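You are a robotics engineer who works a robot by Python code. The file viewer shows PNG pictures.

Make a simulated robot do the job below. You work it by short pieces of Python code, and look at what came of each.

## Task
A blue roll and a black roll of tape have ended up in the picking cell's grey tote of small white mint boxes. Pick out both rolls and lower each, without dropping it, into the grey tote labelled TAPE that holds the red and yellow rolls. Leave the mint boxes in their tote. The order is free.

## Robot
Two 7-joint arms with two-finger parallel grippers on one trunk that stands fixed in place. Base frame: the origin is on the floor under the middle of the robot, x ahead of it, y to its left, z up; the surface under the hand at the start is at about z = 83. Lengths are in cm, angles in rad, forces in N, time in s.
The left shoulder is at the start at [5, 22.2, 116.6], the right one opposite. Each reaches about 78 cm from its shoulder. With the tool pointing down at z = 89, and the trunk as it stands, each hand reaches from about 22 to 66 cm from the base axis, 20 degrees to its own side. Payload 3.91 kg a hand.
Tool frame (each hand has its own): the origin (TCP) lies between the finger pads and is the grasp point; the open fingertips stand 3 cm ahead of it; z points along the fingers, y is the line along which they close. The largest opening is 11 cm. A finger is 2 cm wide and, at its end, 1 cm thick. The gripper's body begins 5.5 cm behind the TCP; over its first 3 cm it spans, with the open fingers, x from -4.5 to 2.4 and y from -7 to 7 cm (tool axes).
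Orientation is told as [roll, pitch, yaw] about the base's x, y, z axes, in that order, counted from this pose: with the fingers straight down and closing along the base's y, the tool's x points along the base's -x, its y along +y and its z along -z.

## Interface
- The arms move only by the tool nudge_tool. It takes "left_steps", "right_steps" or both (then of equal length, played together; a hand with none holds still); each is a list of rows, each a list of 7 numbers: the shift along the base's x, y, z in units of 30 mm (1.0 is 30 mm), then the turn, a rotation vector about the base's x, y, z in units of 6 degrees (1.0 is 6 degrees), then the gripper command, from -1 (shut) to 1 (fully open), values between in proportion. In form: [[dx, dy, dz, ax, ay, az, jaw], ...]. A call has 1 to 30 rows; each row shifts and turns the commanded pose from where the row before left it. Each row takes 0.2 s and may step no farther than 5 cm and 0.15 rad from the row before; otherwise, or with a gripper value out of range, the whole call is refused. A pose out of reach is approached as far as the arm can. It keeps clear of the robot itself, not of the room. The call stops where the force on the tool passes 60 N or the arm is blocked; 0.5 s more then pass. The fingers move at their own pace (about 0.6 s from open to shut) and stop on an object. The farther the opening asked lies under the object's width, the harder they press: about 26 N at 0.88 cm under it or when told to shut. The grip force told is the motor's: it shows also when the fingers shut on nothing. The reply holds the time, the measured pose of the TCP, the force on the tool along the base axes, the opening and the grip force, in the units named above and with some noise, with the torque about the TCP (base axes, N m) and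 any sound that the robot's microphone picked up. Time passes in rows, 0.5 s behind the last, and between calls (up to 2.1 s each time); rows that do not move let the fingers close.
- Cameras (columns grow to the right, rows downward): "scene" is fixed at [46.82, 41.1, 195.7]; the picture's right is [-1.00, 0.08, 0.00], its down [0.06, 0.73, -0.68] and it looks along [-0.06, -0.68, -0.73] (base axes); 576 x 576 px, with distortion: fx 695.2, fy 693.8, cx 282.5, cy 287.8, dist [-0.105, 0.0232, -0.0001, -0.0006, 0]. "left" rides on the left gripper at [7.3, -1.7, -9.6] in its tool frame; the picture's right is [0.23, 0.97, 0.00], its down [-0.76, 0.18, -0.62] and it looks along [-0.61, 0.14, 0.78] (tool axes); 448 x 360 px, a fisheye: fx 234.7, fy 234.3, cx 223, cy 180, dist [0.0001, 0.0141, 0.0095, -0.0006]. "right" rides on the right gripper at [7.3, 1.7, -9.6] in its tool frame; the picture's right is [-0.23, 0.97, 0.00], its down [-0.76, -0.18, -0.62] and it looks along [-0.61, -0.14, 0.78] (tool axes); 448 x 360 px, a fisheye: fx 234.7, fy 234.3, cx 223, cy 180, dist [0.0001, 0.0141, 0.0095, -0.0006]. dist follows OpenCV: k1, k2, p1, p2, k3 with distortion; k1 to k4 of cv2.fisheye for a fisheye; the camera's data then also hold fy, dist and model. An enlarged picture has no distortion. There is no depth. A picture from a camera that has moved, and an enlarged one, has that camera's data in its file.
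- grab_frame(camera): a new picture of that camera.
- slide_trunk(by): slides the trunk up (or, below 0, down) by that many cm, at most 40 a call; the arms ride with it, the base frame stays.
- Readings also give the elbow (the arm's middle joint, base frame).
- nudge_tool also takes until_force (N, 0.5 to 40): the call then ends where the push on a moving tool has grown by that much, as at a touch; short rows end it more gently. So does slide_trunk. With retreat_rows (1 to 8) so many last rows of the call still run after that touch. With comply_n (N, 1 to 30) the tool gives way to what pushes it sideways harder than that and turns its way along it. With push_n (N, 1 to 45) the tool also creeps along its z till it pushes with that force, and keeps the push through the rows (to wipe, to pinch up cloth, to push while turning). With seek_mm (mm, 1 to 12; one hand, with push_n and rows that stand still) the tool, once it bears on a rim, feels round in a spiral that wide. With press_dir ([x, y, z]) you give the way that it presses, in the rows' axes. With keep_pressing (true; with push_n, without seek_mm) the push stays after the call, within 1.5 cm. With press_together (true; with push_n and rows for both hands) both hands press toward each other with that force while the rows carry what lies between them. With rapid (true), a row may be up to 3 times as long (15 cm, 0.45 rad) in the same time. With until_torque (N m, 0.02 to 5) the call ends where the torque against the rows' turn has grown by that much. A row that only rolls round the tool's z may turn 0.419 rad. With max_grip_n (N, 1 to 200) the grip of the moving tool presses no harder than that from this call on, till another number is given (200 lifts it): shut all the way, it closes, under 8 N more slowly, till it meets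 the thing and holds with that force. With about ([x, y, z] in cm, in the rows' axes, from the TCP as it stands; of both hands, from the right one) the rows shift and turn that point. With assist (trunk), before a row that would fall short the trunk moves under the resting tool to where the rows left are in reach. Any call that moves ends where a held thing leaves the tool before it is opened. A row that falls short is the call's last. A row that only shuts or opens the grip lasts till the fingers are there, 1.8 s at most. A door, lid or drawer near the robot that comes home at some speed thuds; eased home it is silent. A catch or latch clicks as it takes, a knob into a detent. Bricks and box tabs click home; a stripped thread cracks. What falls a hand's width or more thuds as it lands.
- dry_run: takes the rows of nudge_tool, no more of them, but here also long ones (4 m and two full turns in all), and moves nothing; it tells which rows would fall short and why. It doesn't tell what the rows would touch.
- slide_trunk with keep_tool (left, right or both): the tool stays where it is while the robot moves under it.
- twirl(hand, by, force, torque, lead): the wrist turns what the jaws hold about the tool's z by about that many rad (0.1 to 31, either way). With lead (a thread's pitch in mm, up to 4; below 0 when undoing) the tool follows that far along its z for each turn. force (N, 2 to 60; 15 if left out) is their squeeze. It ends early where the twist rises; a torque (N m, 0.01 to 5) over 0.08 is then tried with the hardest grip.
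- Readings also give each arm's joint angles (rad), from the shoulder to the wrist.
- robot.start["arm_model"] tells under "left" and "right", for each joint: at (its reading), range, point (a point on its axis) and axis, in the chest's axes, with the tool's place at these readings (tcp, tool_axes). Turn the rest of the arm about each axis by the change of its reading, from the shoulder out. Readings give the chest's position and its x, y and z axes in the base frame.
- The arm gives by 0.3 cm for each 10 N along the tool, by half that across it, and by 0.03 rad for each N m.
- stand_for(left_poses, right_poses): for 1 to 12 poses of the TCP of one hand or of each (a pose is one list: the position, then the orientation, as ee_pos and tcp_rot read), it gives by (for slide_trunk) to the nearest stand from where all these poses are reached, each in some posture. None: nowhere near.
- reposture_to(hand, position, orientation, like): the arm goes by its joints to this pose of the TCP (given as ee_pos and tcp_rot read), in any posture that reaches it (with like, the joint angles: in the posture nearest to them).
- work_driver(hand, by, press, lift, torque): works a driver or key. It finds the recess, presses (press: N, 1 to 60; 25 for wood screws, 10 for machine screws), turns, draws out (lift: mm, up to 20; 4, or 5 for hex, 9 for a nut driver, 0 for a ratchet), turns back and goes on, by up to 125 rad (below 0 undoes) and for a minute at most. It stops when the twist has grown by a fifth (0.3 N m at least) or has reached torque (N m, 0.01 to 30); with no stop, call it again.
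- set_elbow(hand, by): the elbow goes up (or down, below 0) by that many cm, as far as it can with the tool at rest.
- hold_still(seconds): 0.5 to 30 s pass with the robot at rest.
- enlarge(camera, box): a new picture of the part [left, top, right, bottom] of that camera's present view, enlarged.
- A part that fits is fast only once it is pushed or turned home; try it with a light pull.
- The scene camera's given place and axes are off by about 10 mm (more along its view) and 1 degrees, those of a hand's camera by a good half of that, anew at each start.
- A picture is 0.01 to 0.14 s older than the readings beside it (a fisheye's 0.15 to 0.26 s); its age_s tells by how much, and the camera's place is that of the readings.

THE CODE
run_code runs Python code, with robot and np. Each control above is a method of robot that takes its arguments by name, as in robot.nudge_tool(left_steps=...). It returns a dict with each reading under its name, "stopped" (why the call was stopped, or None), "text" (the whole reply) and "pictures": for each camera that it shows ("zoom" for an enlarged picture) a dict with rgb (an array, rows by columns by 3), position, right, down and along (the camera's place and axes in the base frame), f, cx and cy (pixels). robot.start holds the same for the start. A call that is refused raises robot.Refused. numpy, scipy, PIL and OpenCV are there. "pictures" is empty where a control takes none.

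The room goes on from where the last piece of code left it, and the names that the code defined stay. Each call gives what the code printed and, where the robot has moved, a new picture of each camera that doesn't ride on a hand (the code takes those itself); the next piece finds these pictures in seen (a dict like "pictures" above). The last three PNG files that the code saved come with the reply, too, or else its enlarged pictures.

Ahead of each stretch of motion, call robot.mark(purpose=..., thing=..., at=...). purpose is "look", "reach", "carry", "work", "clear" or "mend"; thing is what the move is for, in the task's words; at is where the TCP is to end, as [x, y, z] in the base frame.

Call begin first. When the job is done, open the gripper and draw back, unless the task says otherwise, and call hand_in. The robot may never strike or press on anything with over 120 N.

Request:
begin()

```text
The code runs in /workdir/runs/start0.
time: 0.0
left_ee_pos: [33.59, -6.15, 127.43]
left_tcp_rot: [0.001, 0.0, 0.0]
left_contact_force: [-0.4, -0.5, -0.9]
left_ft_torque: [0.05, 0.05, -0.03]
left_gripper_width: 11.0
left_grasp_force: 0.0
left_joint angles: [2.159, -0.035, -1.246, 1.225, 2.075, -2.004, 1.473]
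left_elbow: [29.25, 19.67, 133.85]
right_ee_pos: [27.59, -29.57, 131.36]
right_tcp_rot: [0.0, -0.001, 0.002]
right_contact_force: [0.1, -0.2, 0.6]
right_ft_torque: [0.02, 0.03, -0.01]
right_gripper_width: 11.01
right_grasp_force: 0.0
right_joint angles: [0.066, 2.334, 0.635, 1.721, -0.623, 1.953, -2.555]
right_elbow: [5.07, -42.88, 137.98]
trunk travel left (down, up): [-40.8, 7.4]
chest position: [0.05, -0.04, 116.68]
chest axes: [[1.0, 0.0, 0.0], [0.0, 1.0, 0.0], [0.0, 0.0, 1.0]]
at 0 s; pictures: scene
```

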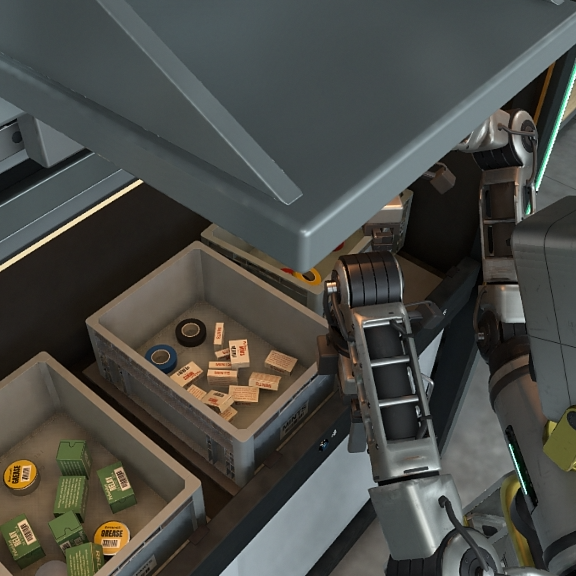

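```python
from PIL import Image
import cv2
print(robot.start.keys())
print(robot.start['arm_model'])
def sv(p,name,scale=1):
    im=Image.fromarray(np.asarray(p['rgb']).astype('uint8'))
    if scale!=1: im=im.resize((int(im.width*scale),int(im.height*scale)),Image.LANCZOS)
    im.save(name)
L0=robot.grab_frame(camera='left'); R0=robot.grab_frame(camera='right')
print(L0['text']); print({k:v for k,v in L0['pictures']['left'].items() if k!='rgb'})
print({k:v for k,v in R0['pictures']['right'].items() if k!='rgb'})
sv(L0['pictures']['left'],'l0.png',2); sv(R0['pictures']['right'],'r0.png',2)
Z=robot.enlarge(camera='scene',box=[70,200,370,500]); print({k:v for k,v in Z['pictures']['zoom'].items() if k!='rgb'})
sv(Z['pictures']['zoom'],'z0.png')
```

```text
dict_keys(['stopped', 'text', 'time', 'left_ee_pos', 'left_tcp_rot', 'left_contact_force', 'left_ft_torque', 'left_gripper_width', 'left_grasp_force', 'left_joint angles', 'left_elbow', 'right_ee_pos', 'right_tcp_rot', 'right_contact_force', 'right_ft_torque', 'right_gripper_width', 'right_grasp_force', 'right_joint angles', 'right_elbow', 'trunk travel left (down, up)', 'chest position', 'chest axes', 'pictures', 'arm_model'])
{'left': {'at': [2.15932, -0.0356, -1.24669, 1.22505, 2.0752, -2.00346, 1.47306], 'range': [[-1.15192, 2.96706], [-0.40143, 2.56563], [-2.56563, 2.56563], [0.03491, 2.51327], [-2.86234, 2.86234], [-2.00713, 2.00713], [-3.00197, 3.00197]], 'point': [[5.0, 15.78, 0.0], [5.0, 22.22, 0.0], [12.42, 21.91, 4.95], [29.33, 19.27, 17.0], [31.85, 11.52, 21.75], [33.59, -6.17, 29.97], [33.59, -6.17, 24.47]], 'axis': [[0.0, -1.0, 0.0], [-0.5552, 0.0, 0.8317], [-0.8312, 0.0356, -0.5548], [0.5168, -0.3182, -0.7947], [-0.0889, 0.9034, -0.4196], [-0.9952, -0.0979, 0.0001], [0.0, 0.0002, 1.0]], 'slides': [False, False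, False, False, False, False, False], 'tcp': [33.59, -6.18, 10.97], 'tool_axes': [[-1.0, -0.0003, 0.0], [-0.0003, 1.0, -0.0002], [0.0, -0.0002, -1.0]]}, 'right': {'at': [0.06667, 2.33333, 0.63513, 1.72055, -0.62308, 1.95337, -2.55551], 'range': [[-1.15192, 2.96706], [-0.40143, 2.56563], [-2.56563, 2.56563], [0.03491, 2.51327], [-2.86234, 2.86234], [-2.00713, 2.00713], [-3.00197, 3.00197]], 'point': [[5.0, -15.78, 0.0], [5.0, -22.22, 0.0], [4.59, -28.68, 6.15], [5.18, -42.92, 21.47], [12.44, -39.5, 26.42], [27.58, -29.45, 33.74], [27.58, -29.45, 28.24]], 'axis': [[0.0, -1.0, 0.0], [-0.9978, 0.0, -0.0666], [-0.046, -0.7231, 0.6892], [-0.6307, 0.556, 0.5413], [0.7728, 0.5131, 0.3734], [-0.5531, 0.8331, 0.0], [0.0001, 0.0, -1.0]], 'slides': [False, False, False, False, False, False, False], 'tcp': [27.58, -29.45, 14.74], 'tool_axes': [[-1.0, 0.0, -0.0001], [0.0, 1.0, 0.0], [0.0001, 0.0, -1.0]]}}
taken
{'position': array([ 26.22,  -7.8 , 137.13]), 'right': array([-0.2273,  0.9738, -0.0018]), 'down': array([0.7619, 0.1789, 0.6225]), 'along': array([ 0.6065,  0.1401, -0.7826]), 'f': 234.7, 'cx': 223.0, 'cy': 180.0, 'fy': 234.3, 'dist': array([ 0.0001,  0.0141,  0.0095, -0.0006]), 'model': 'fisheye', 'age_s': 0.209}
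{'position': array([ 20.31, -27.7 , 140.97]), 'right': array([ 2.260e-01,  9.742e-01, -8.000e-04]), 'down': array([ 0.7617, -0.1762,  0.6235]), 'along': array([ 0.6073, -0.1415, -0.7818]), 'f': 234.7, 'cx': 223.0, 'cy': 180.0, 'fy': 234.3, 'dist': array([ 0.0001,  0.0141,  0.0095, -0.0006]), 'model': 'fisheye', 'age_s': 0.198}
{'position': array([ 46.82,  41.1 , 195.7 ]), 'right': array([-0.9966,  0.0825,  0.    ]), 'down': array([ 0.0601,  0.7262, -0.6849]), 'along': array([-0.0565, -0.6826, -0.7286]), 'f': 1309.7, 'cx': 408.5, 'cy': 167.5, 'age_s': 0.051}
at 0 s; pictures: l0.png, r0.png, z0.png
```

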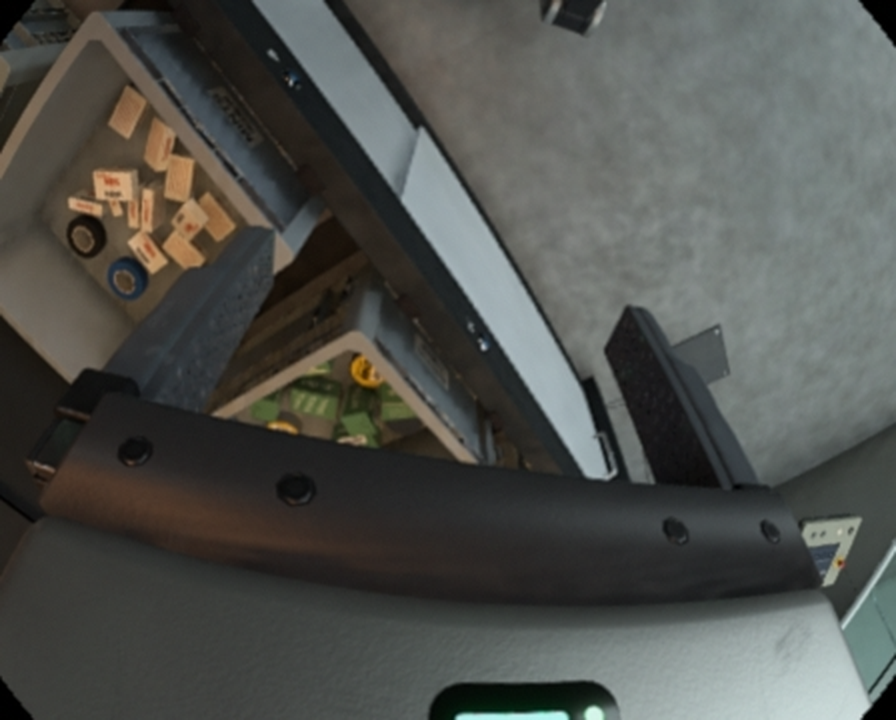

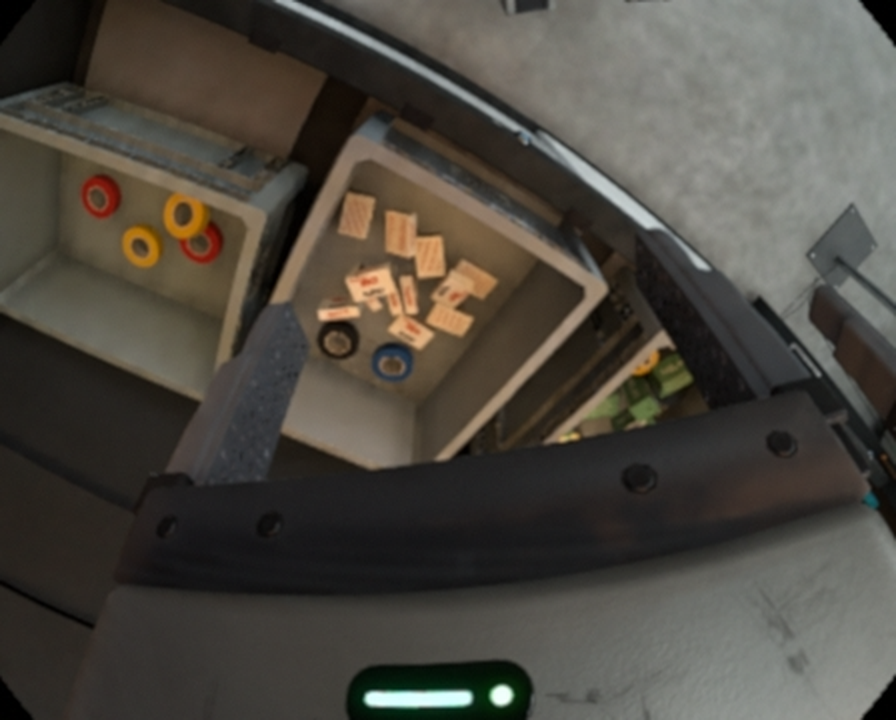

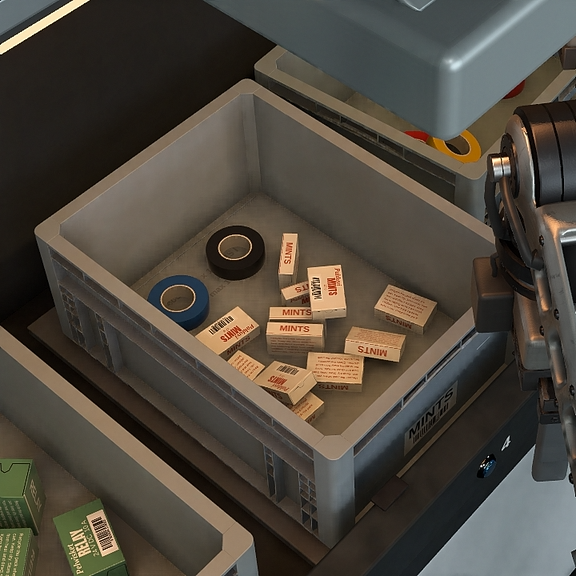

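```python
def zoom(cam,box,name):
    r=robot.enlarge(camera=cam,box=box); p=r['pictures']['zoom']; sv(p,name); print(name,p['rgb'].shape,{k:v for k,v in p.items() if k!='rgb'}); return p
zl=zoom('left',[0,0,180,180],'zl.png')
zr=zoom('right',[130,50,320,240],'zr.png')
zr2=zoom('right',[0,30,180,210],'zr2.png')
```

```text
zl.png (448, 448, 3) {'position': array([ 26.22,  -7.8 , 137.13]), 'right': array([-0.2273,  0.9738, -0.0018]), 'down': array([0.7619, 0.1789, 0.6225]), 'along': array([ 0.6065,  0.1401, -0.7826]), 'f': 208.9, 'cx': 447.8, 'cy': 447.8, 'age_s': 0.209}
zr.png (448, 448, 3) {'position': array([ 20.31, -27.7 , 140.97]), 'right': array([ 2.260e-01,  9.742e-01, -8.000e-04]), 'down': array([ 0.7617, -0.1762,  0.6235]), 'along': array([ 0.6073, -0.1415, -0.7818]), 'f': 466.1, 'cx': 218.6, 'cy': 312.9, 'age_s': 0.198}
zr2.png (448, 448, 3) {'position': array([ 20.31, -27.7 , 140.97]), 'right': array([ 2.260e-01,  9.742e-01, -8.000e-04]), 'down': array([ 0.7617, -0.1762,  0.6235]), 'along': array([ 0.6073, -0.1415, -0.7818]), 'f': 306.3, 'cx': 504.9, 'cy': 365.8, 'age_s': 0.198}
at 0 s; pictures: zl.png, zr.png, zr2.png
```

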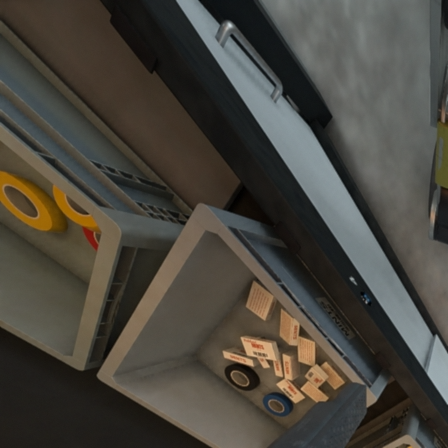

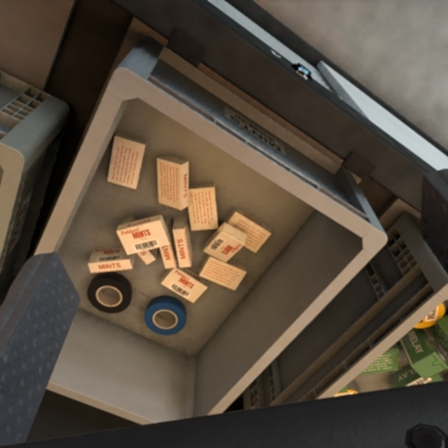

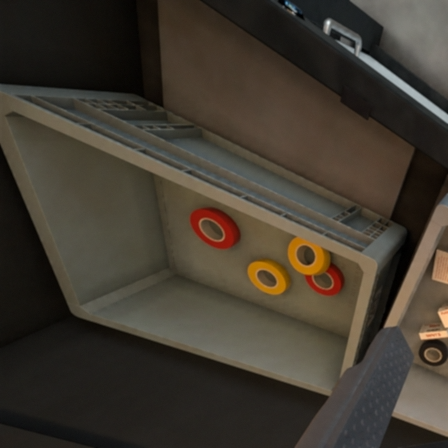

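```python
z0=Z['pictures']['zoom']
def ray(p,u,v):
    f=p['f'];fy=p.get('fy',f)
    x=(u-p['cx'])/f;y=(v-p['cy'])/fy
    if 'dist' in p and p['dist'] is not None:
        K=np.array([[f,0,p['cx']],[0,fy,p['cy']],[0,0,1.]])
        pt=np.array([[[u,v]]],float)
        if p.get('model')=='fisheye':
            td=np.hypot(x,y);k=p['dist'];t=td
            for i in range(30): t=td/(1+k[0]*t**2+k[1]*t**4+k[2]*t**6+k[3]*t**8)
            d=np.sin(t)*(x*np.array(p['right'])+y*np.array(p['down']))/max(td,1e-9)+np.cos(t)*np.array(p['along'])
            return np.array(p['position'],float),d/np.linalg.norm(d)
        x,y=cv2.undistortPoints(pt,K,np.array(p['dist']))[0,0]
    d=x*np.array(p['right'])+y*np.array(p['down'])+np.array(p['along'])
    return np.array(p['position'],float),d/np.linalg.norm(d)
def proj(p,P):
    d=np.array(P,float)-p['position'];x,y,z=d@p['right'],d@p['down'],d@p['along']
    f=p['f'];fy=p.get('fy',f)
    if p.get('model')=='fisheye':
        r=np.hypot(x,y);t=np.arctan2(r,z);k=p['dist'];td=t*(1+k[0]*t**2+k[1]*t**4+k[2]*t**6+k[3]*t**8)
        return np.array([p['cx']+f*td*x/r,p['cy']+fy*td*y/r])
    x/=z;y/=z
    if 'dist' in p:
        k=p['dist'];r2=x*x+y*y;s=1+k[0]*r2+k[1]*r2*r2;x*=s;y*=s
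    return np.array([p['cx']+f*x,p['cy']+fy*y])
def tri(*obs):
    A=np.zeros((3,3));b=np.zeros(3);rs=[ray(*o) for o in obs]
    for o,d in rs:
        M=np.eye(3)-np.outer(d,d);A+=M;b+=M@o
    P=np.linalg.solve(A,b)
    return P.round(2),[round(float(np.linalg.norm(np.cross(P-o,d))),2) for o,d in rs]
def atz(p,u,v,z):
    o,d=ray(p,u,v);return (o+d*(z-o[2])/d[2]).round(2)
print('black',tri((z0,235,246),(zl,240,378),(zr,109,295)))
print('blue',tri((z0,177,297),(zl,277,406),(zr,165,318)))
print('cornerA (near right)',tri((zl,200,206),(zr,118,70)))
print('cornerB (near left)',tri((z0,330,455),(zr,386,238)))
print('cornerC (far right)',tri((z0,247,80),(zl,99,376)))
print('yellow',tri((z0,456,145),(zr2,308,256)))
print('yellow2',tri((zl,20,202),(zr2,266,278)))
print('tape tote corner',tri((zl,120,224),(zr2,376,262),(z0,470,181)))
print('tape tote corner far',tri((zl,85,369),(z0,255,66)))
zs=zoom('scene',[130,300,240,410],'zs.png')
zs2=zoom('scene',[190,170,450,430],'zs2.png')
zs3=zoom('scene',[0,0,576,576],'zs3.png')
```

```text
black (array([ 57.78, -54.27,  83.66]), [0.83, 1.35, 0.63])
blue (array([ 64.02, -47.24,  83.82]), [0.61, 1.13, 0.67])
cornerA (near right) (array([ 26.1 , -37.03, 101.24]), [0.02, 0.02])
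cornerB (near left) (array([ 48.11, -16.67,  98.7 ]), [0.68, 0.68])
cornerC (far right) (array([ 55.24, -67.55,  97.31]), [1.41, 1.41])
yellow (array([ 31.73, -70.25,  80.34]), [0.03, 0.03])
yellow2 (array([ 31.88, -74.08,  88.62]), [0.03, 0.03])
tape tote corner (array([ 31.6 , -50.02,  96.9 ]), [1.79, 0.45, 1.53])
tape tote corner far (array([ 54.43, -69.74,  97.1 ]), [1.2, 1.2])
zs.png (576, 576, 3) {'position': array([ 46.82,  41.1 , 195.7 ]), 'right': array([-0.9966,  0.0825,  0.    ]), 'down': array([ 0.0601,  0.7262, -0.6849]), 'along': array([-0.0565, -0.6826, -0.7286]), 'f': 3602.5, 'cx': 796.2, 'cy': -63.5, 'age_s': 0.051}
zs2.png (576, 576, 3) {'position': array([ 46.82,  41.1 , 195.7 ]), 'right': array([-0.9966,  0.0825,  0.    ]), 'down': array([ 0.0601,  0.7262, -0.6849]), 'along': array([-0.0565, -0.6826, -0.7286]), 'f': 1521.3, 'cx': 204.3, 'cy': 260.6, 'age_s': 0.051}
zs3.png (576, 576, 3) {'position': array([ 46.82,  41.1 , 195.7 ]), 'right': array([-0.9966,  0.0825,  0.    ]), 'down': array([ 0.0601,  0.7262, -0.6849]), 'along': array([-0.0565, -0.6826, -0.7286]), 'f': 668.2, 'cx': 281.9, 'cy': 287.7, 'age_s': 0.051}
at 0 s; pictures: zs.png, zs2.png, zs3.png
```

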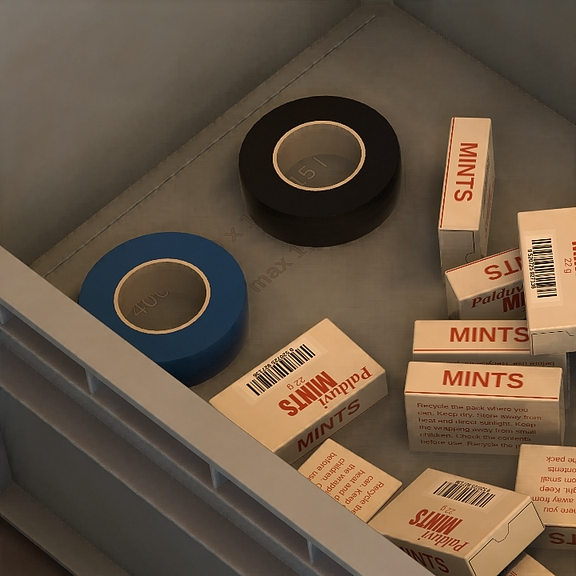

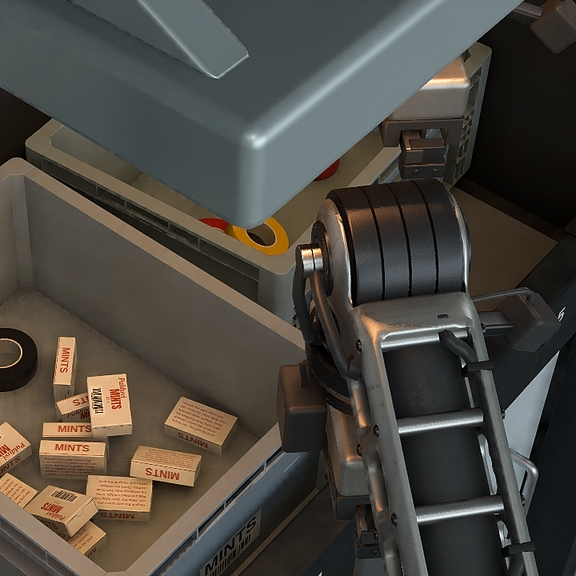

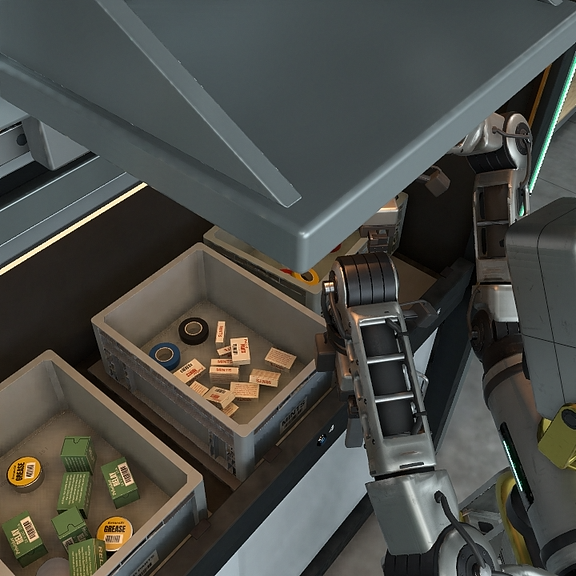

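```python
zr3=zoom('right',[150,125,225,200],'zr3.png'); sv(zr3,'zr3.png',2)
zl3=zoom('left',[25,80,100,155],'zl3.png'); sv(zl3,'zl3.png',2)
zr4=zoom('right',[0,0,448,360],'zr4.png'); sv(zr4,'zr4.png',2)
```

```text
zr3.png (448, 448, 3) {'position': array([ 20.31, -27.7 , 140.97]), 'right': array([ 2.260e-01,  9.742e-01, -8.000e-04]), 'down': array([ 0.7617, -0.1762,  0.6235]), 'along': array([ 0.6073, -0.1415, -0.7818]), 'f': 1331.5, 'cx': 436.1, 'cy': 329.4, 'age_s': 0.198}
zl3.png (448, 448, 3) {'position': array([ 26.22,  -7.8 , 137.13]), 'right': array([-0.2273,  0.9738, -0.0018]), 'down': array([0.7619, 0.1789, 0.6225]), 'along': array([ 0.6065,  0.1401, -0.7826]), 'f': 725.3, 'cx': 868.0, 'cy': 486.3, 'age_s': 0.209}
zr4.png (448, 448, 3) {'position': array([ 20.31, -27.7 , 140.97]), 'right': array([ 2.260e-01,  9.742e-01, -8.000e-04]), 'down': array([ 0.7617, -0.1762,  0.6235]), 'along': array([ 0.6073, -0.1415, -0.7818]), 'f': 104.5, 'cx': 223.8, 'cy': 223.8, 'age_s': 0.198}
at 0 s; pictures: zr3.png, zl3.png, zr4.png
```

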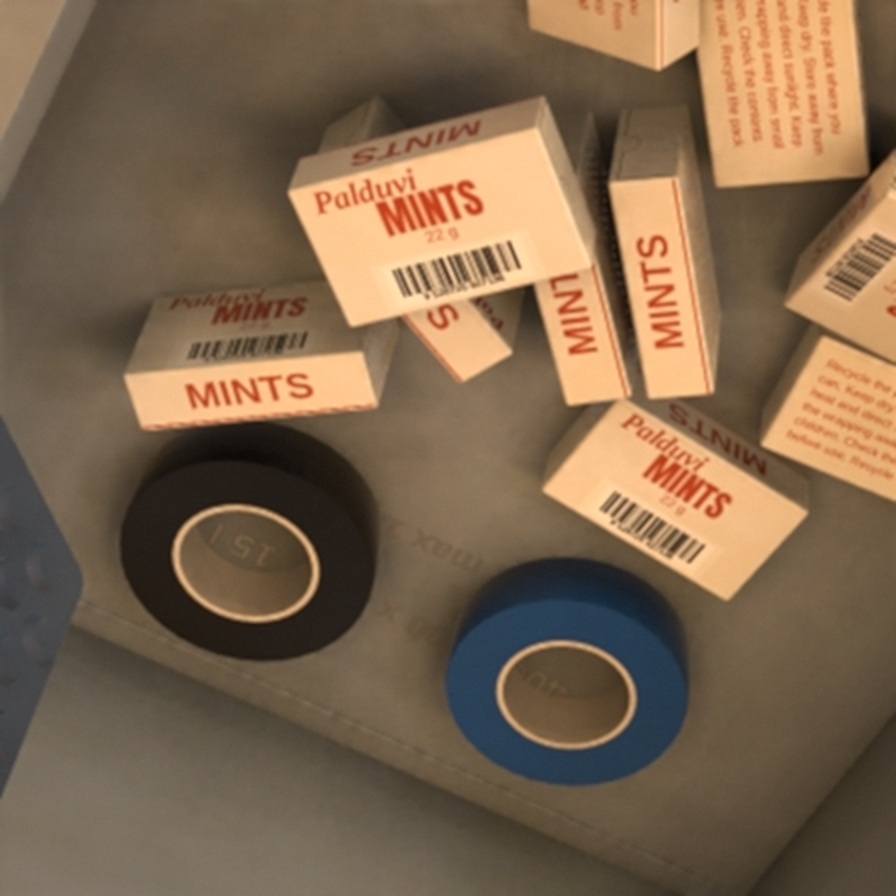

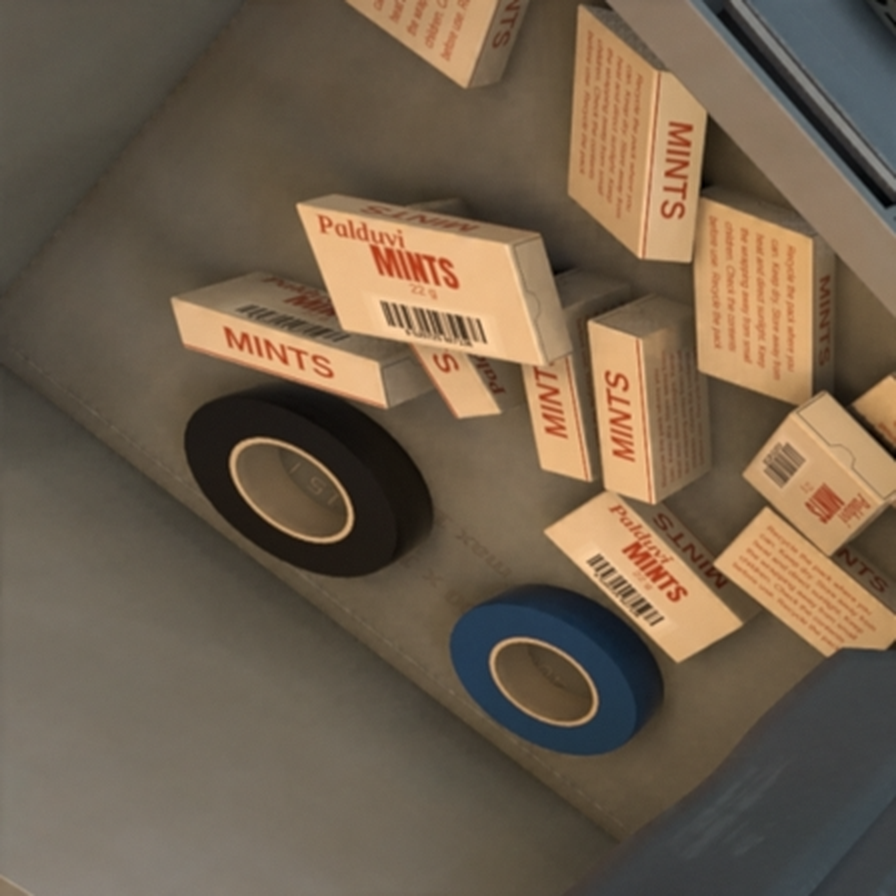

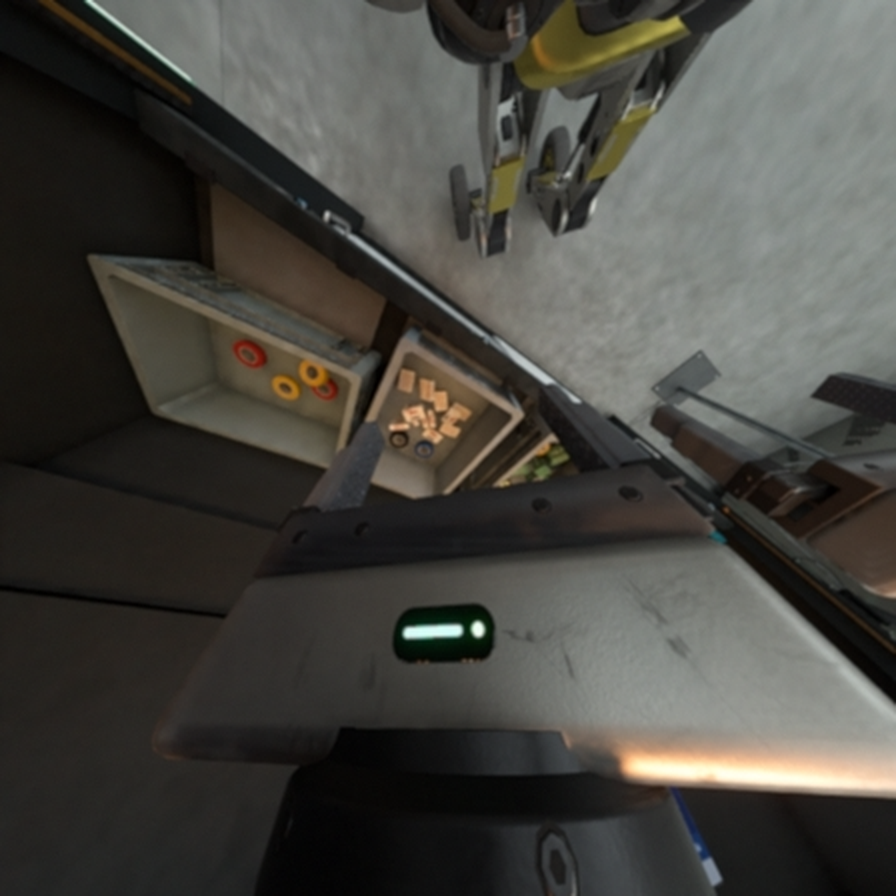

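```python
zr5=zoom('right',[30,70,130,170],'zr5.png'); sv(zr5,'zr5.png',2)
zs5=zoom('scene',[250,220,350,320],'zs5.png')
zr6=zoom('right',[0,20,160,130],'zr6.png'); sv(zr6,'zr6.png',2)
```

```text
zr5.png (448, 448, 3) {'position': array([ 20.31, -27.7 , 140.97]), 'right': array([ 2.260e-01,  9.742e-01, -8.000e-04]), 'down': array([ 0.7617, -0.1762,  0.6235]), 'along': array([ 0.6073, -0.1415, -0.7818]), 'f': 597.8, 'cx': 698.0, 'cy': 436.5, 'age_s': 0.198}
zs5.png (576, 576, 3) {'position': array([ 46.82,  41.1 , 195.7 ]), 'right': array([-0.9966,  0.0825,  0.    ]), 'down': array([ 0.0601,  0.7262, -0.6849]), 'along': array([-0.0565, -0.6826, -0.7286]), 'f': 3990.2, 'cx': 187.3, 'cy': 390.4, 'age_s': 0.051}
zr6.png (448, 448, 3) {'position': array([ 20.31, -27.7 , 140.97]), 'right': array([ 2.260e-01,  9.742e-01, -8.000e-04]), 'down': array([ 0.7617, -0.1762,  0.6235]), 'along': array([ 0.6073, -0.1415, -0.7818]), 'f': 233.0, 'cx': 499.6, 'cy': 499.6, 'age_s': 0.198}
at 0 s; pictures: zr5.png, zs5.png, zr6.png
```

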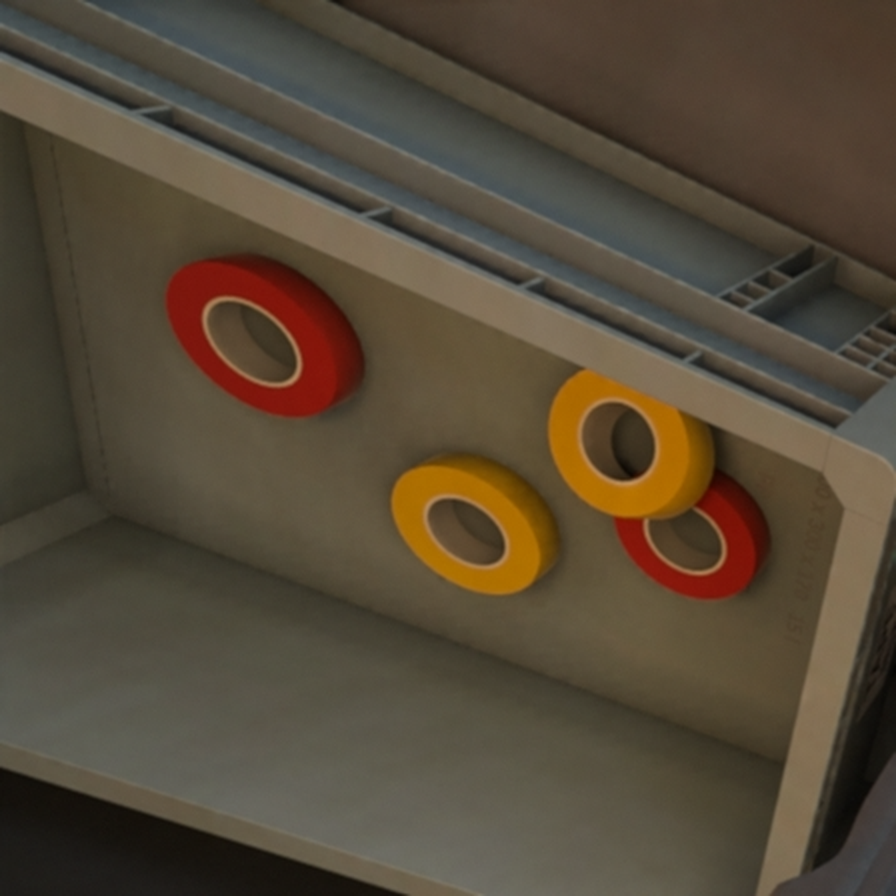

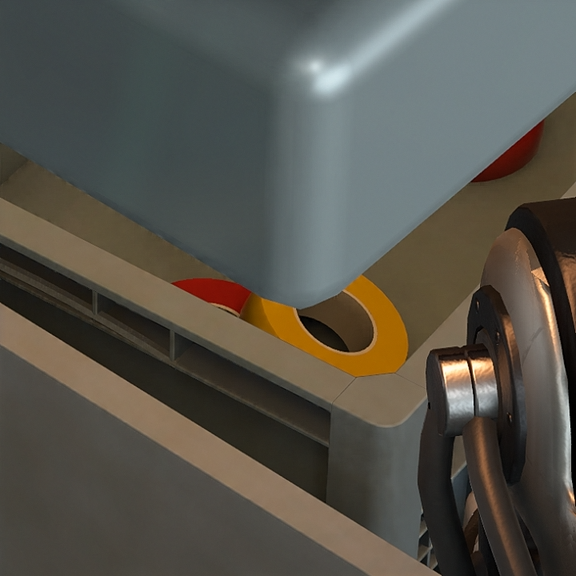

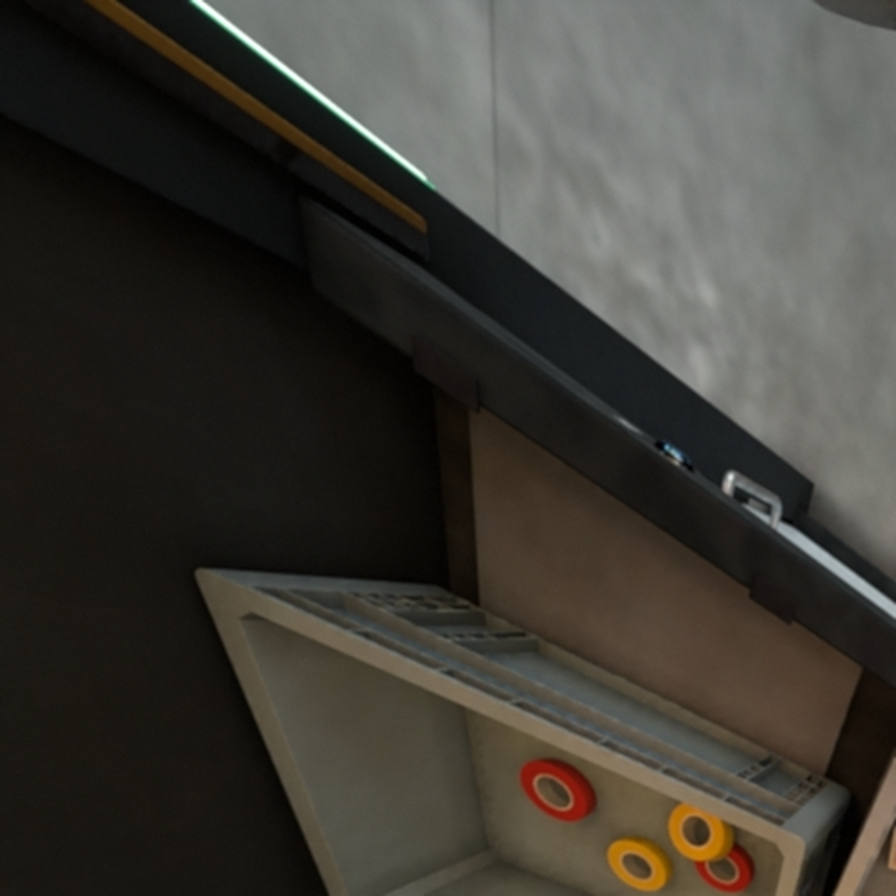

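```python
from scipy.spatial.transform import Rotation as Rot
from scipy.optimize import least_squares
h=lambda u,v:((u-0.5)/2,(v-0.5)/2)
pts={
'black':[('R',zr3,*h(246,563)),('L',zl3,*h(292,490)),('S',zs,319,155)],
'blue':[('R',zr3,*h(566,694)),('L',zl3,*h(544,681)),('S',zs,161,297)],
'f1':[('R',zr3,*h(620,401)),('L',zl3,*h(608,490)),('S',zs,388,364)],
'f2':[('R',zr3,*h(543,487)),('L',zl3,*h(545,531)),('S',zs,327,319)],
'f3':[('R',zr3,*h(727,599)),('L',zl3,*h(678,662)),('S',zs,209,401)],
'f4':[('R',zr3,*h(807,514)),('L',zl3,*h(742,624))],
's1':[('R',zr3,*h(125,376)),('L',zl3,*h(171,298)),('S',zs,491,118)],
's2':[('R',zr3,*h(141,431)),('L',zl3,*h(181,342)),('S',zs,453,118)],
's3':[('R',zr3,*h(378,409)),('L',zl3,*h(388,408)),('S',zs,439,231)],
's4':[('R',zr3,*h(364,352)),('L',zl3,*h(381,362)),('S',zs,479,231)],
't1':[('R',zr3,*h(289,191)),('L',zl3,*h(297,204)),('S',zs2,129,373)],
't2':[('R',zr3,*h(351,326)),('L',zl3,*h(343,329)),('S',zs,517,212)],
't3':[('R',zr3,*h(594,264)),('L',zl3,*h(549,364)),('S',zs,532,355)],
't4':[('R',zr3,*h(537,124)),('L',zl3,*h(508,243)),('S',zs2,132,433)],
'yel1':[('R',zr5,*h(619,441)),('S',zs5,333,316)],
'yel2':[('R',zr5,*h(467,531)),('L',zl,19,201)],
'btn4':[('R',zr,302,71),('L',zl,366,299),('S',z0,487,465)],
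}
def corr(p,x):
    q=dict(p);R=Rot.from_rotvec(x[3:]).as_matrix()
    q['position']=np.array(p['position'])+x[:3]
    for k in('right','down','along'): q[k]=R@np.array(p[k])
    return q
names=list(pts);ci={'R':0,'L':1,'S':2}
P0=np.array([tri(*[o[1:] for o in pts[n]])[0] for n in names])
sig=np.array([[.35]*3+[.006]*3,[.35]*3+[.006]*3,[.7]*3+[.012]*3])
def res(x):
    c=x[:18].reshape(3,6);P=x[18:].reshape(-1,3);r=list((c/sig).ravel())
    for n,Pn in zip(names,P):
        for cam,p,u,v in pts[n]:
            r+=list((proj(corr(p,c[ci[cam]]),Pn)-[u,v])/(1.5 if n not in('btn4','yel1') else 3))
    return np.array(r)
s=least_squares(res,np.r_[np.zeros(18),P0.ravel()])
C=s.x[:18].reshape(3,6);PP=dict(zip(names,s.x[18:].reshape(-1,3)))
np.set_printoptions(precision=3,suppress=True)
print(C,s.cost)
for n in names: print(n,PP[n])
cR=lambda p:corr(p,C[0]);cL=lambda p:corr(p,C[1]);cS=lambda p:corr(p,C[2])
print('cornerA (near right)',tri((cL(zl),200,206),(cR(zr),118,70)))
print('cornerB (near left)',tri((cS(z0),330,455),(cR(zr),386,238)))
print('cornerC (far right)',tri((cS(z0),247,80),(cL(zl),99,376)))
print('tape tote corner',tri((cL(zl),120,224),(cR(zr2),376,262),(cS(zs5),385,420)))
def projN(p,P):
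    d=P-p['position'];x,y,z=d@p['right'],d@p['down'],d@p['along']
    f=p['f'];fy=p.get('fy',f)
    if p.get('model')=='fisheye':
        r=np.hypot(x,y);t=np.arctan2(r,z);k=p['dist'];td=t*(1+k[0]*t**2+k[1]*t**4+k[2]*t**6+k[3]*t**8)
        return p['cx']+f*td*x/r,p['cy']+fy*td*y/r
    x=x/z;y=y/z
    if 'dist' in p:
        k=p['dist'];r2=x*x+y*y;s=1+k[0]*r2+k[1]*r2*r2;x=x*s;y=y*s
    return p['cx']+f*x,p['cy']+fy*y
def ortho(p,z,xr,yr,ppc=8,step=10):
    xs=np.arange(xr[1],xr[0],-1/ppc);ys=np.arange(yr[1],yr[0],-1/ppc)
    X,Y=np.meshgrid(xs,ys,indexing='ij');P=np.stack([X,Y,np.full_like(X,z)],-1)
    u,v=projN(p,P);im=cv2.remap(np.asarray(p['rgb']).astype('uint8'),u.astype('f4'),v.astype('f4'),cv2.INTER_CUBIC)
    ov=im.copy()
    for x in range(int(np.ceil(xr[0]/step))*step,int(xr[1])+1,step):
        r=int((xr[1]-x)*ppc);cv2.line(ov,(0,r),(im.shape[1],r),(0,255,255),1);cv2.putText(im,str(x),(2,r-2),0,.4,(255,255,0));cv2.putText(ov,str(x),(2,r-2),0,.4,(255,255,0))
    for y in range(int(np.ceil(yr[0]/step))*step,int(yr[1])+1,step):
        c=int((yr[1]-y)*ppc);cv2.line(ov,(c,0),(c,im.shape[0]),(0,255,255),1);cv2.putText(im,str(y),(c+2,12),0,.4,(255,255,0));cv2.putText(ov,str(y),(c+2,12),0,.4,(255,255,0))
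    return cv2.addWeighted(im,.75,ov,.25,0)
Image.fromarray(ortho(cR(R0['pictures']['right']),99.5,(-5,90),(-115,-5))).save('o1.png')
Image.fromarray(ortho(cS(zs3),99.5,(-5,90),(-115,-5))).save('o2.png')
Image.fromarray(ortho(cR(R0['pictures']['right']),84,(-5,90),(-115,-5))).save('o3.png')
```

```text
[[-0.224 -0.079  0.236 -0.004 -0.002 -0.001]
 [ 0.227  0.287 -0.335  0.002 -0.002  0.003]
 [-0.011 -0.829  0.397 -0.003  0.017  0.003]] 46.5100262370638
black [ 56.614 -53.301  85.674]
blue [ 62.563 -46.421  85.859]
f1 [ 53.849 -42.325  86.063]
f2 [ 56.222 -45.118  85.519]
f3 [ 60.579 -41.404  85.728]
f4 [ 58.464 -38.73   85.566]
s1 [ 49.689 -53.361  87.271]
s2 [ 51.192 -53.588  87.235]
s3 [ 51.821 -47.674  87.408]
s4 [ 50.271 -47.488  87.408]
t1 [ 45.024 -47.028  89.047]
t2 [ 48.728 -47.04   88.945]
t3 [ 48.487 -41.086  88.336]
t4 [ 44.91  -41.371  88.543]
yel1 [ 30.621 -68.014  85.212]
yel2 [ 32.604 -77.645  85.325]
btn4 [ 32.465 -22.229  88.919]
cornerA (near right) (array([ 26.36, -37.84,  99.38]), [0.1, 0.1])
cornerB (near left) (array([ 46.82, -17.27, 100.4 ]), [0.48, 0.48])
cornerC (far right) (array([ 54.33, -66.12,  98.82]), [0.21, 0.21])
tape tote corner (array([ 31.02, -49.47,  98.53]), [0.52, 0.28, 0.6])
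at 0 s; pictures: o1.png, o2.png, o3.png
```

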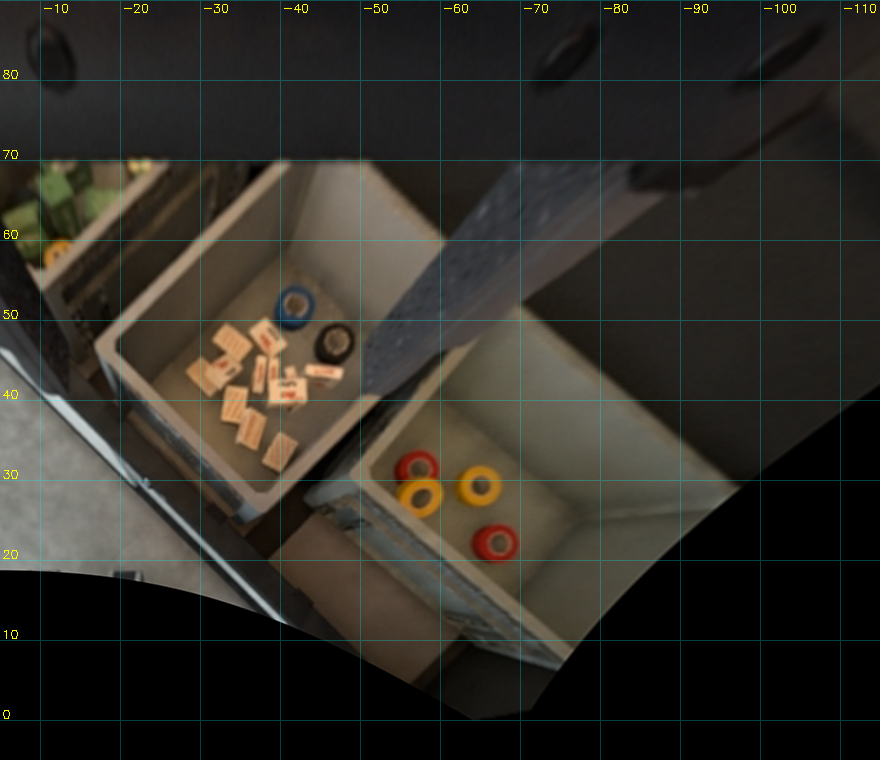

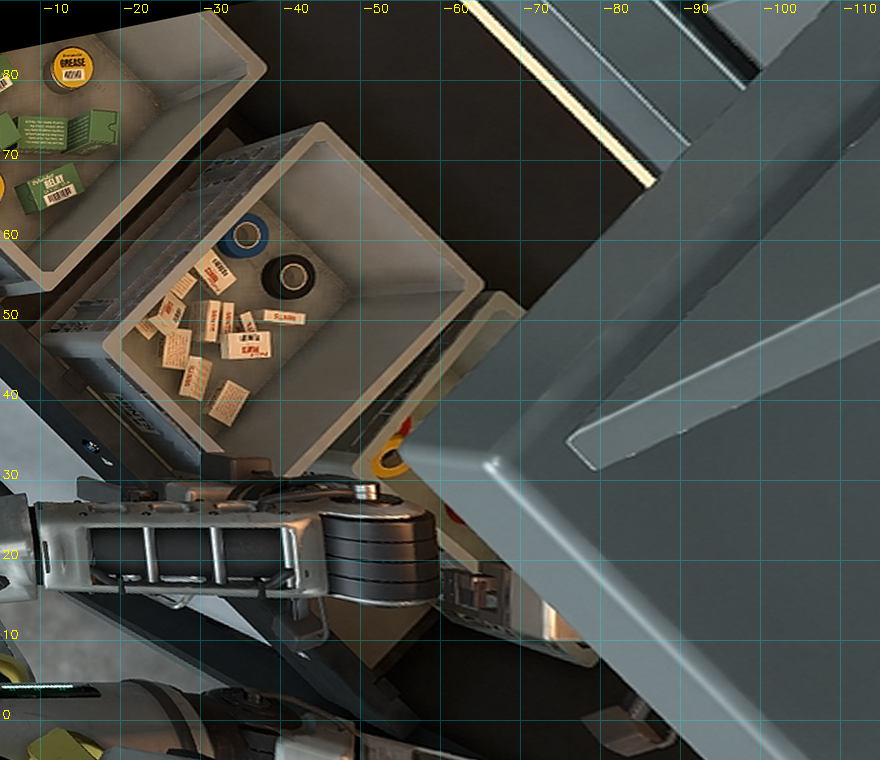

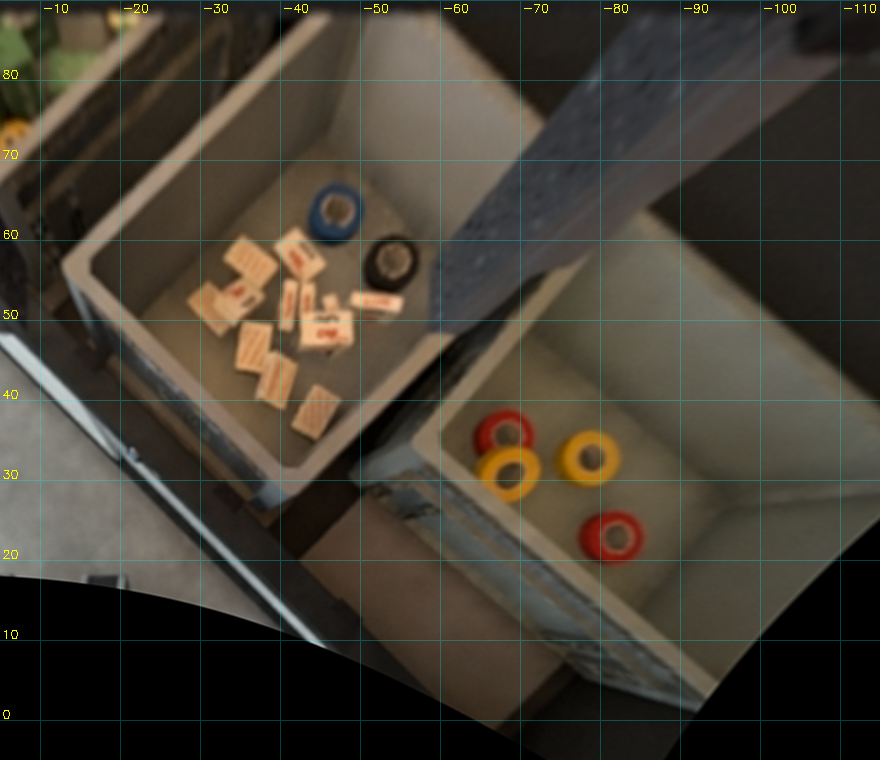

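```python
im=cv2.resize(np.asarray(zr4['rgb']).astype('uint8'),None,fx=2,fy=2,interpolation=cv2.INTER_CUBIC)
im=(255*(im/255.)**0.55).astype('uint8')
for z in (70,83,100,115,130):
    a=atz(cS(zs3),0,271,z);b=atz(cS(zs3),146,185,z);d=(b-a)/np.linalg.norm(b-a)
    print(z,a,b)
    q=[proj(cR(zr4),b+d*t)*2 for t in np.arange(0,120,4) if (b+d*t-zr4['position'])@zr4['along']>3]
    for p in q: cv2.circle(im,(int(p[0]),int(p[1])),2,(255,0,0),-1)
    cv2.putText(im,str(z),(int(q[8][0]),int(q[8][1])),0,.5,(255,255,0))
Image.fromarray(im).save('a.png')
for z in(150,160,170,180): print('hood corner',z,atz(cS(zs3),303,272,z))
# gripper body from right camera, plane tool x=+2.4 (base x=27.59-2.4)
pr=R0['pictures']['right'];tcp=np.array(robot.start['right_ee_pos'])
for u,v in [(292,510),(254,578),(660,462),(725,540),(155,750),(895,730),(333,733),(565,735)]:
    o,d=ray(zr4,*h(u,v));P=o+d*((tcp[0]-2.4-o[0])/d[0]);print((u,v),(P-tcp).round(1))
zl4=zoom('left',[0,0,448,360],'zl4.png')
Image.fromarray((255*(cv2.resize(np.asarray(zl4['rgb']).astype('uint8'),None,fx=2,fy=2,interpolation=cv2.INTER_CUBIC)/255.)**0.55).astype('uint8')).save('zl4.png')
zs6=zoom('scene',[280,240,500,460],'zs6.png')
```

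```text
70 [109.02 -89.67  70.  ] [  72.92 -124.23   70.  ]
83 [102.61 -76.27  83.  ] [  70.23 -107.27   83.  ]
100 [ 94.22 -58.76 100.  ] [ 66.71 -85.09 100.  ]
115 [ 86.82 -43.3  115.  ] [ 63.6  -65.53 115.  ]
130 [ 79.42 -27.84 130.  ] [ 60.5  -45.96 130.  ]
hood corner 150 [ 40.36  -5.24 150.  ]
hood corner 160 [ 41.76   4.64 160.  ]
hood corner 170 [ 43.16  14.51 170.  ]
hood corner 180 [ 44.56  24.38 180.  ]
(292, 510) [-2.4 -4.9  5.2]
(254, 578) [-2.4 -4.6  7.4]
(660, 462) [-2.4  6.5  5.5]
(725, 540) [-2.4  6.1  7.6]
(155, 750) [-2.4 -4.3 10. ]
(895, 730) [-2.4  5.8  9.7]
(333, 733) [-2.4 -1.1  9.8]
(565, 735) [-2.4  2.3  9.8]
zl4.png (448, 448, 3) {'position': array([ 26.22,  -7.8 , 137.13]), 'right': array([-0.227,  0.974, -0.002]), 'down': array([0.762, 0.179, 0.623]), 'along': array([ 0.607,  0.14 , -0.783]), 'f': 104.5, 'cx': 223.8, 'cy': 223.8, 'age_s': 0.209}
zs6.png (576, 576, 3) {'position': array([ 46.82,  41.1 , 195.7 ]), 'right': array([-0.997,  0.083,  0.   ]), 'down': array([ 0.06 ,  0.726, -0.685]), 'along': array([-0.057, -0.683, -0.729]), 'f': 1788.2, 'cx': 6.4, 'cy': 124.4, 'age_s': 0.051}
at 0 s; pictures: a.png, zl4.png, zs6.png
```

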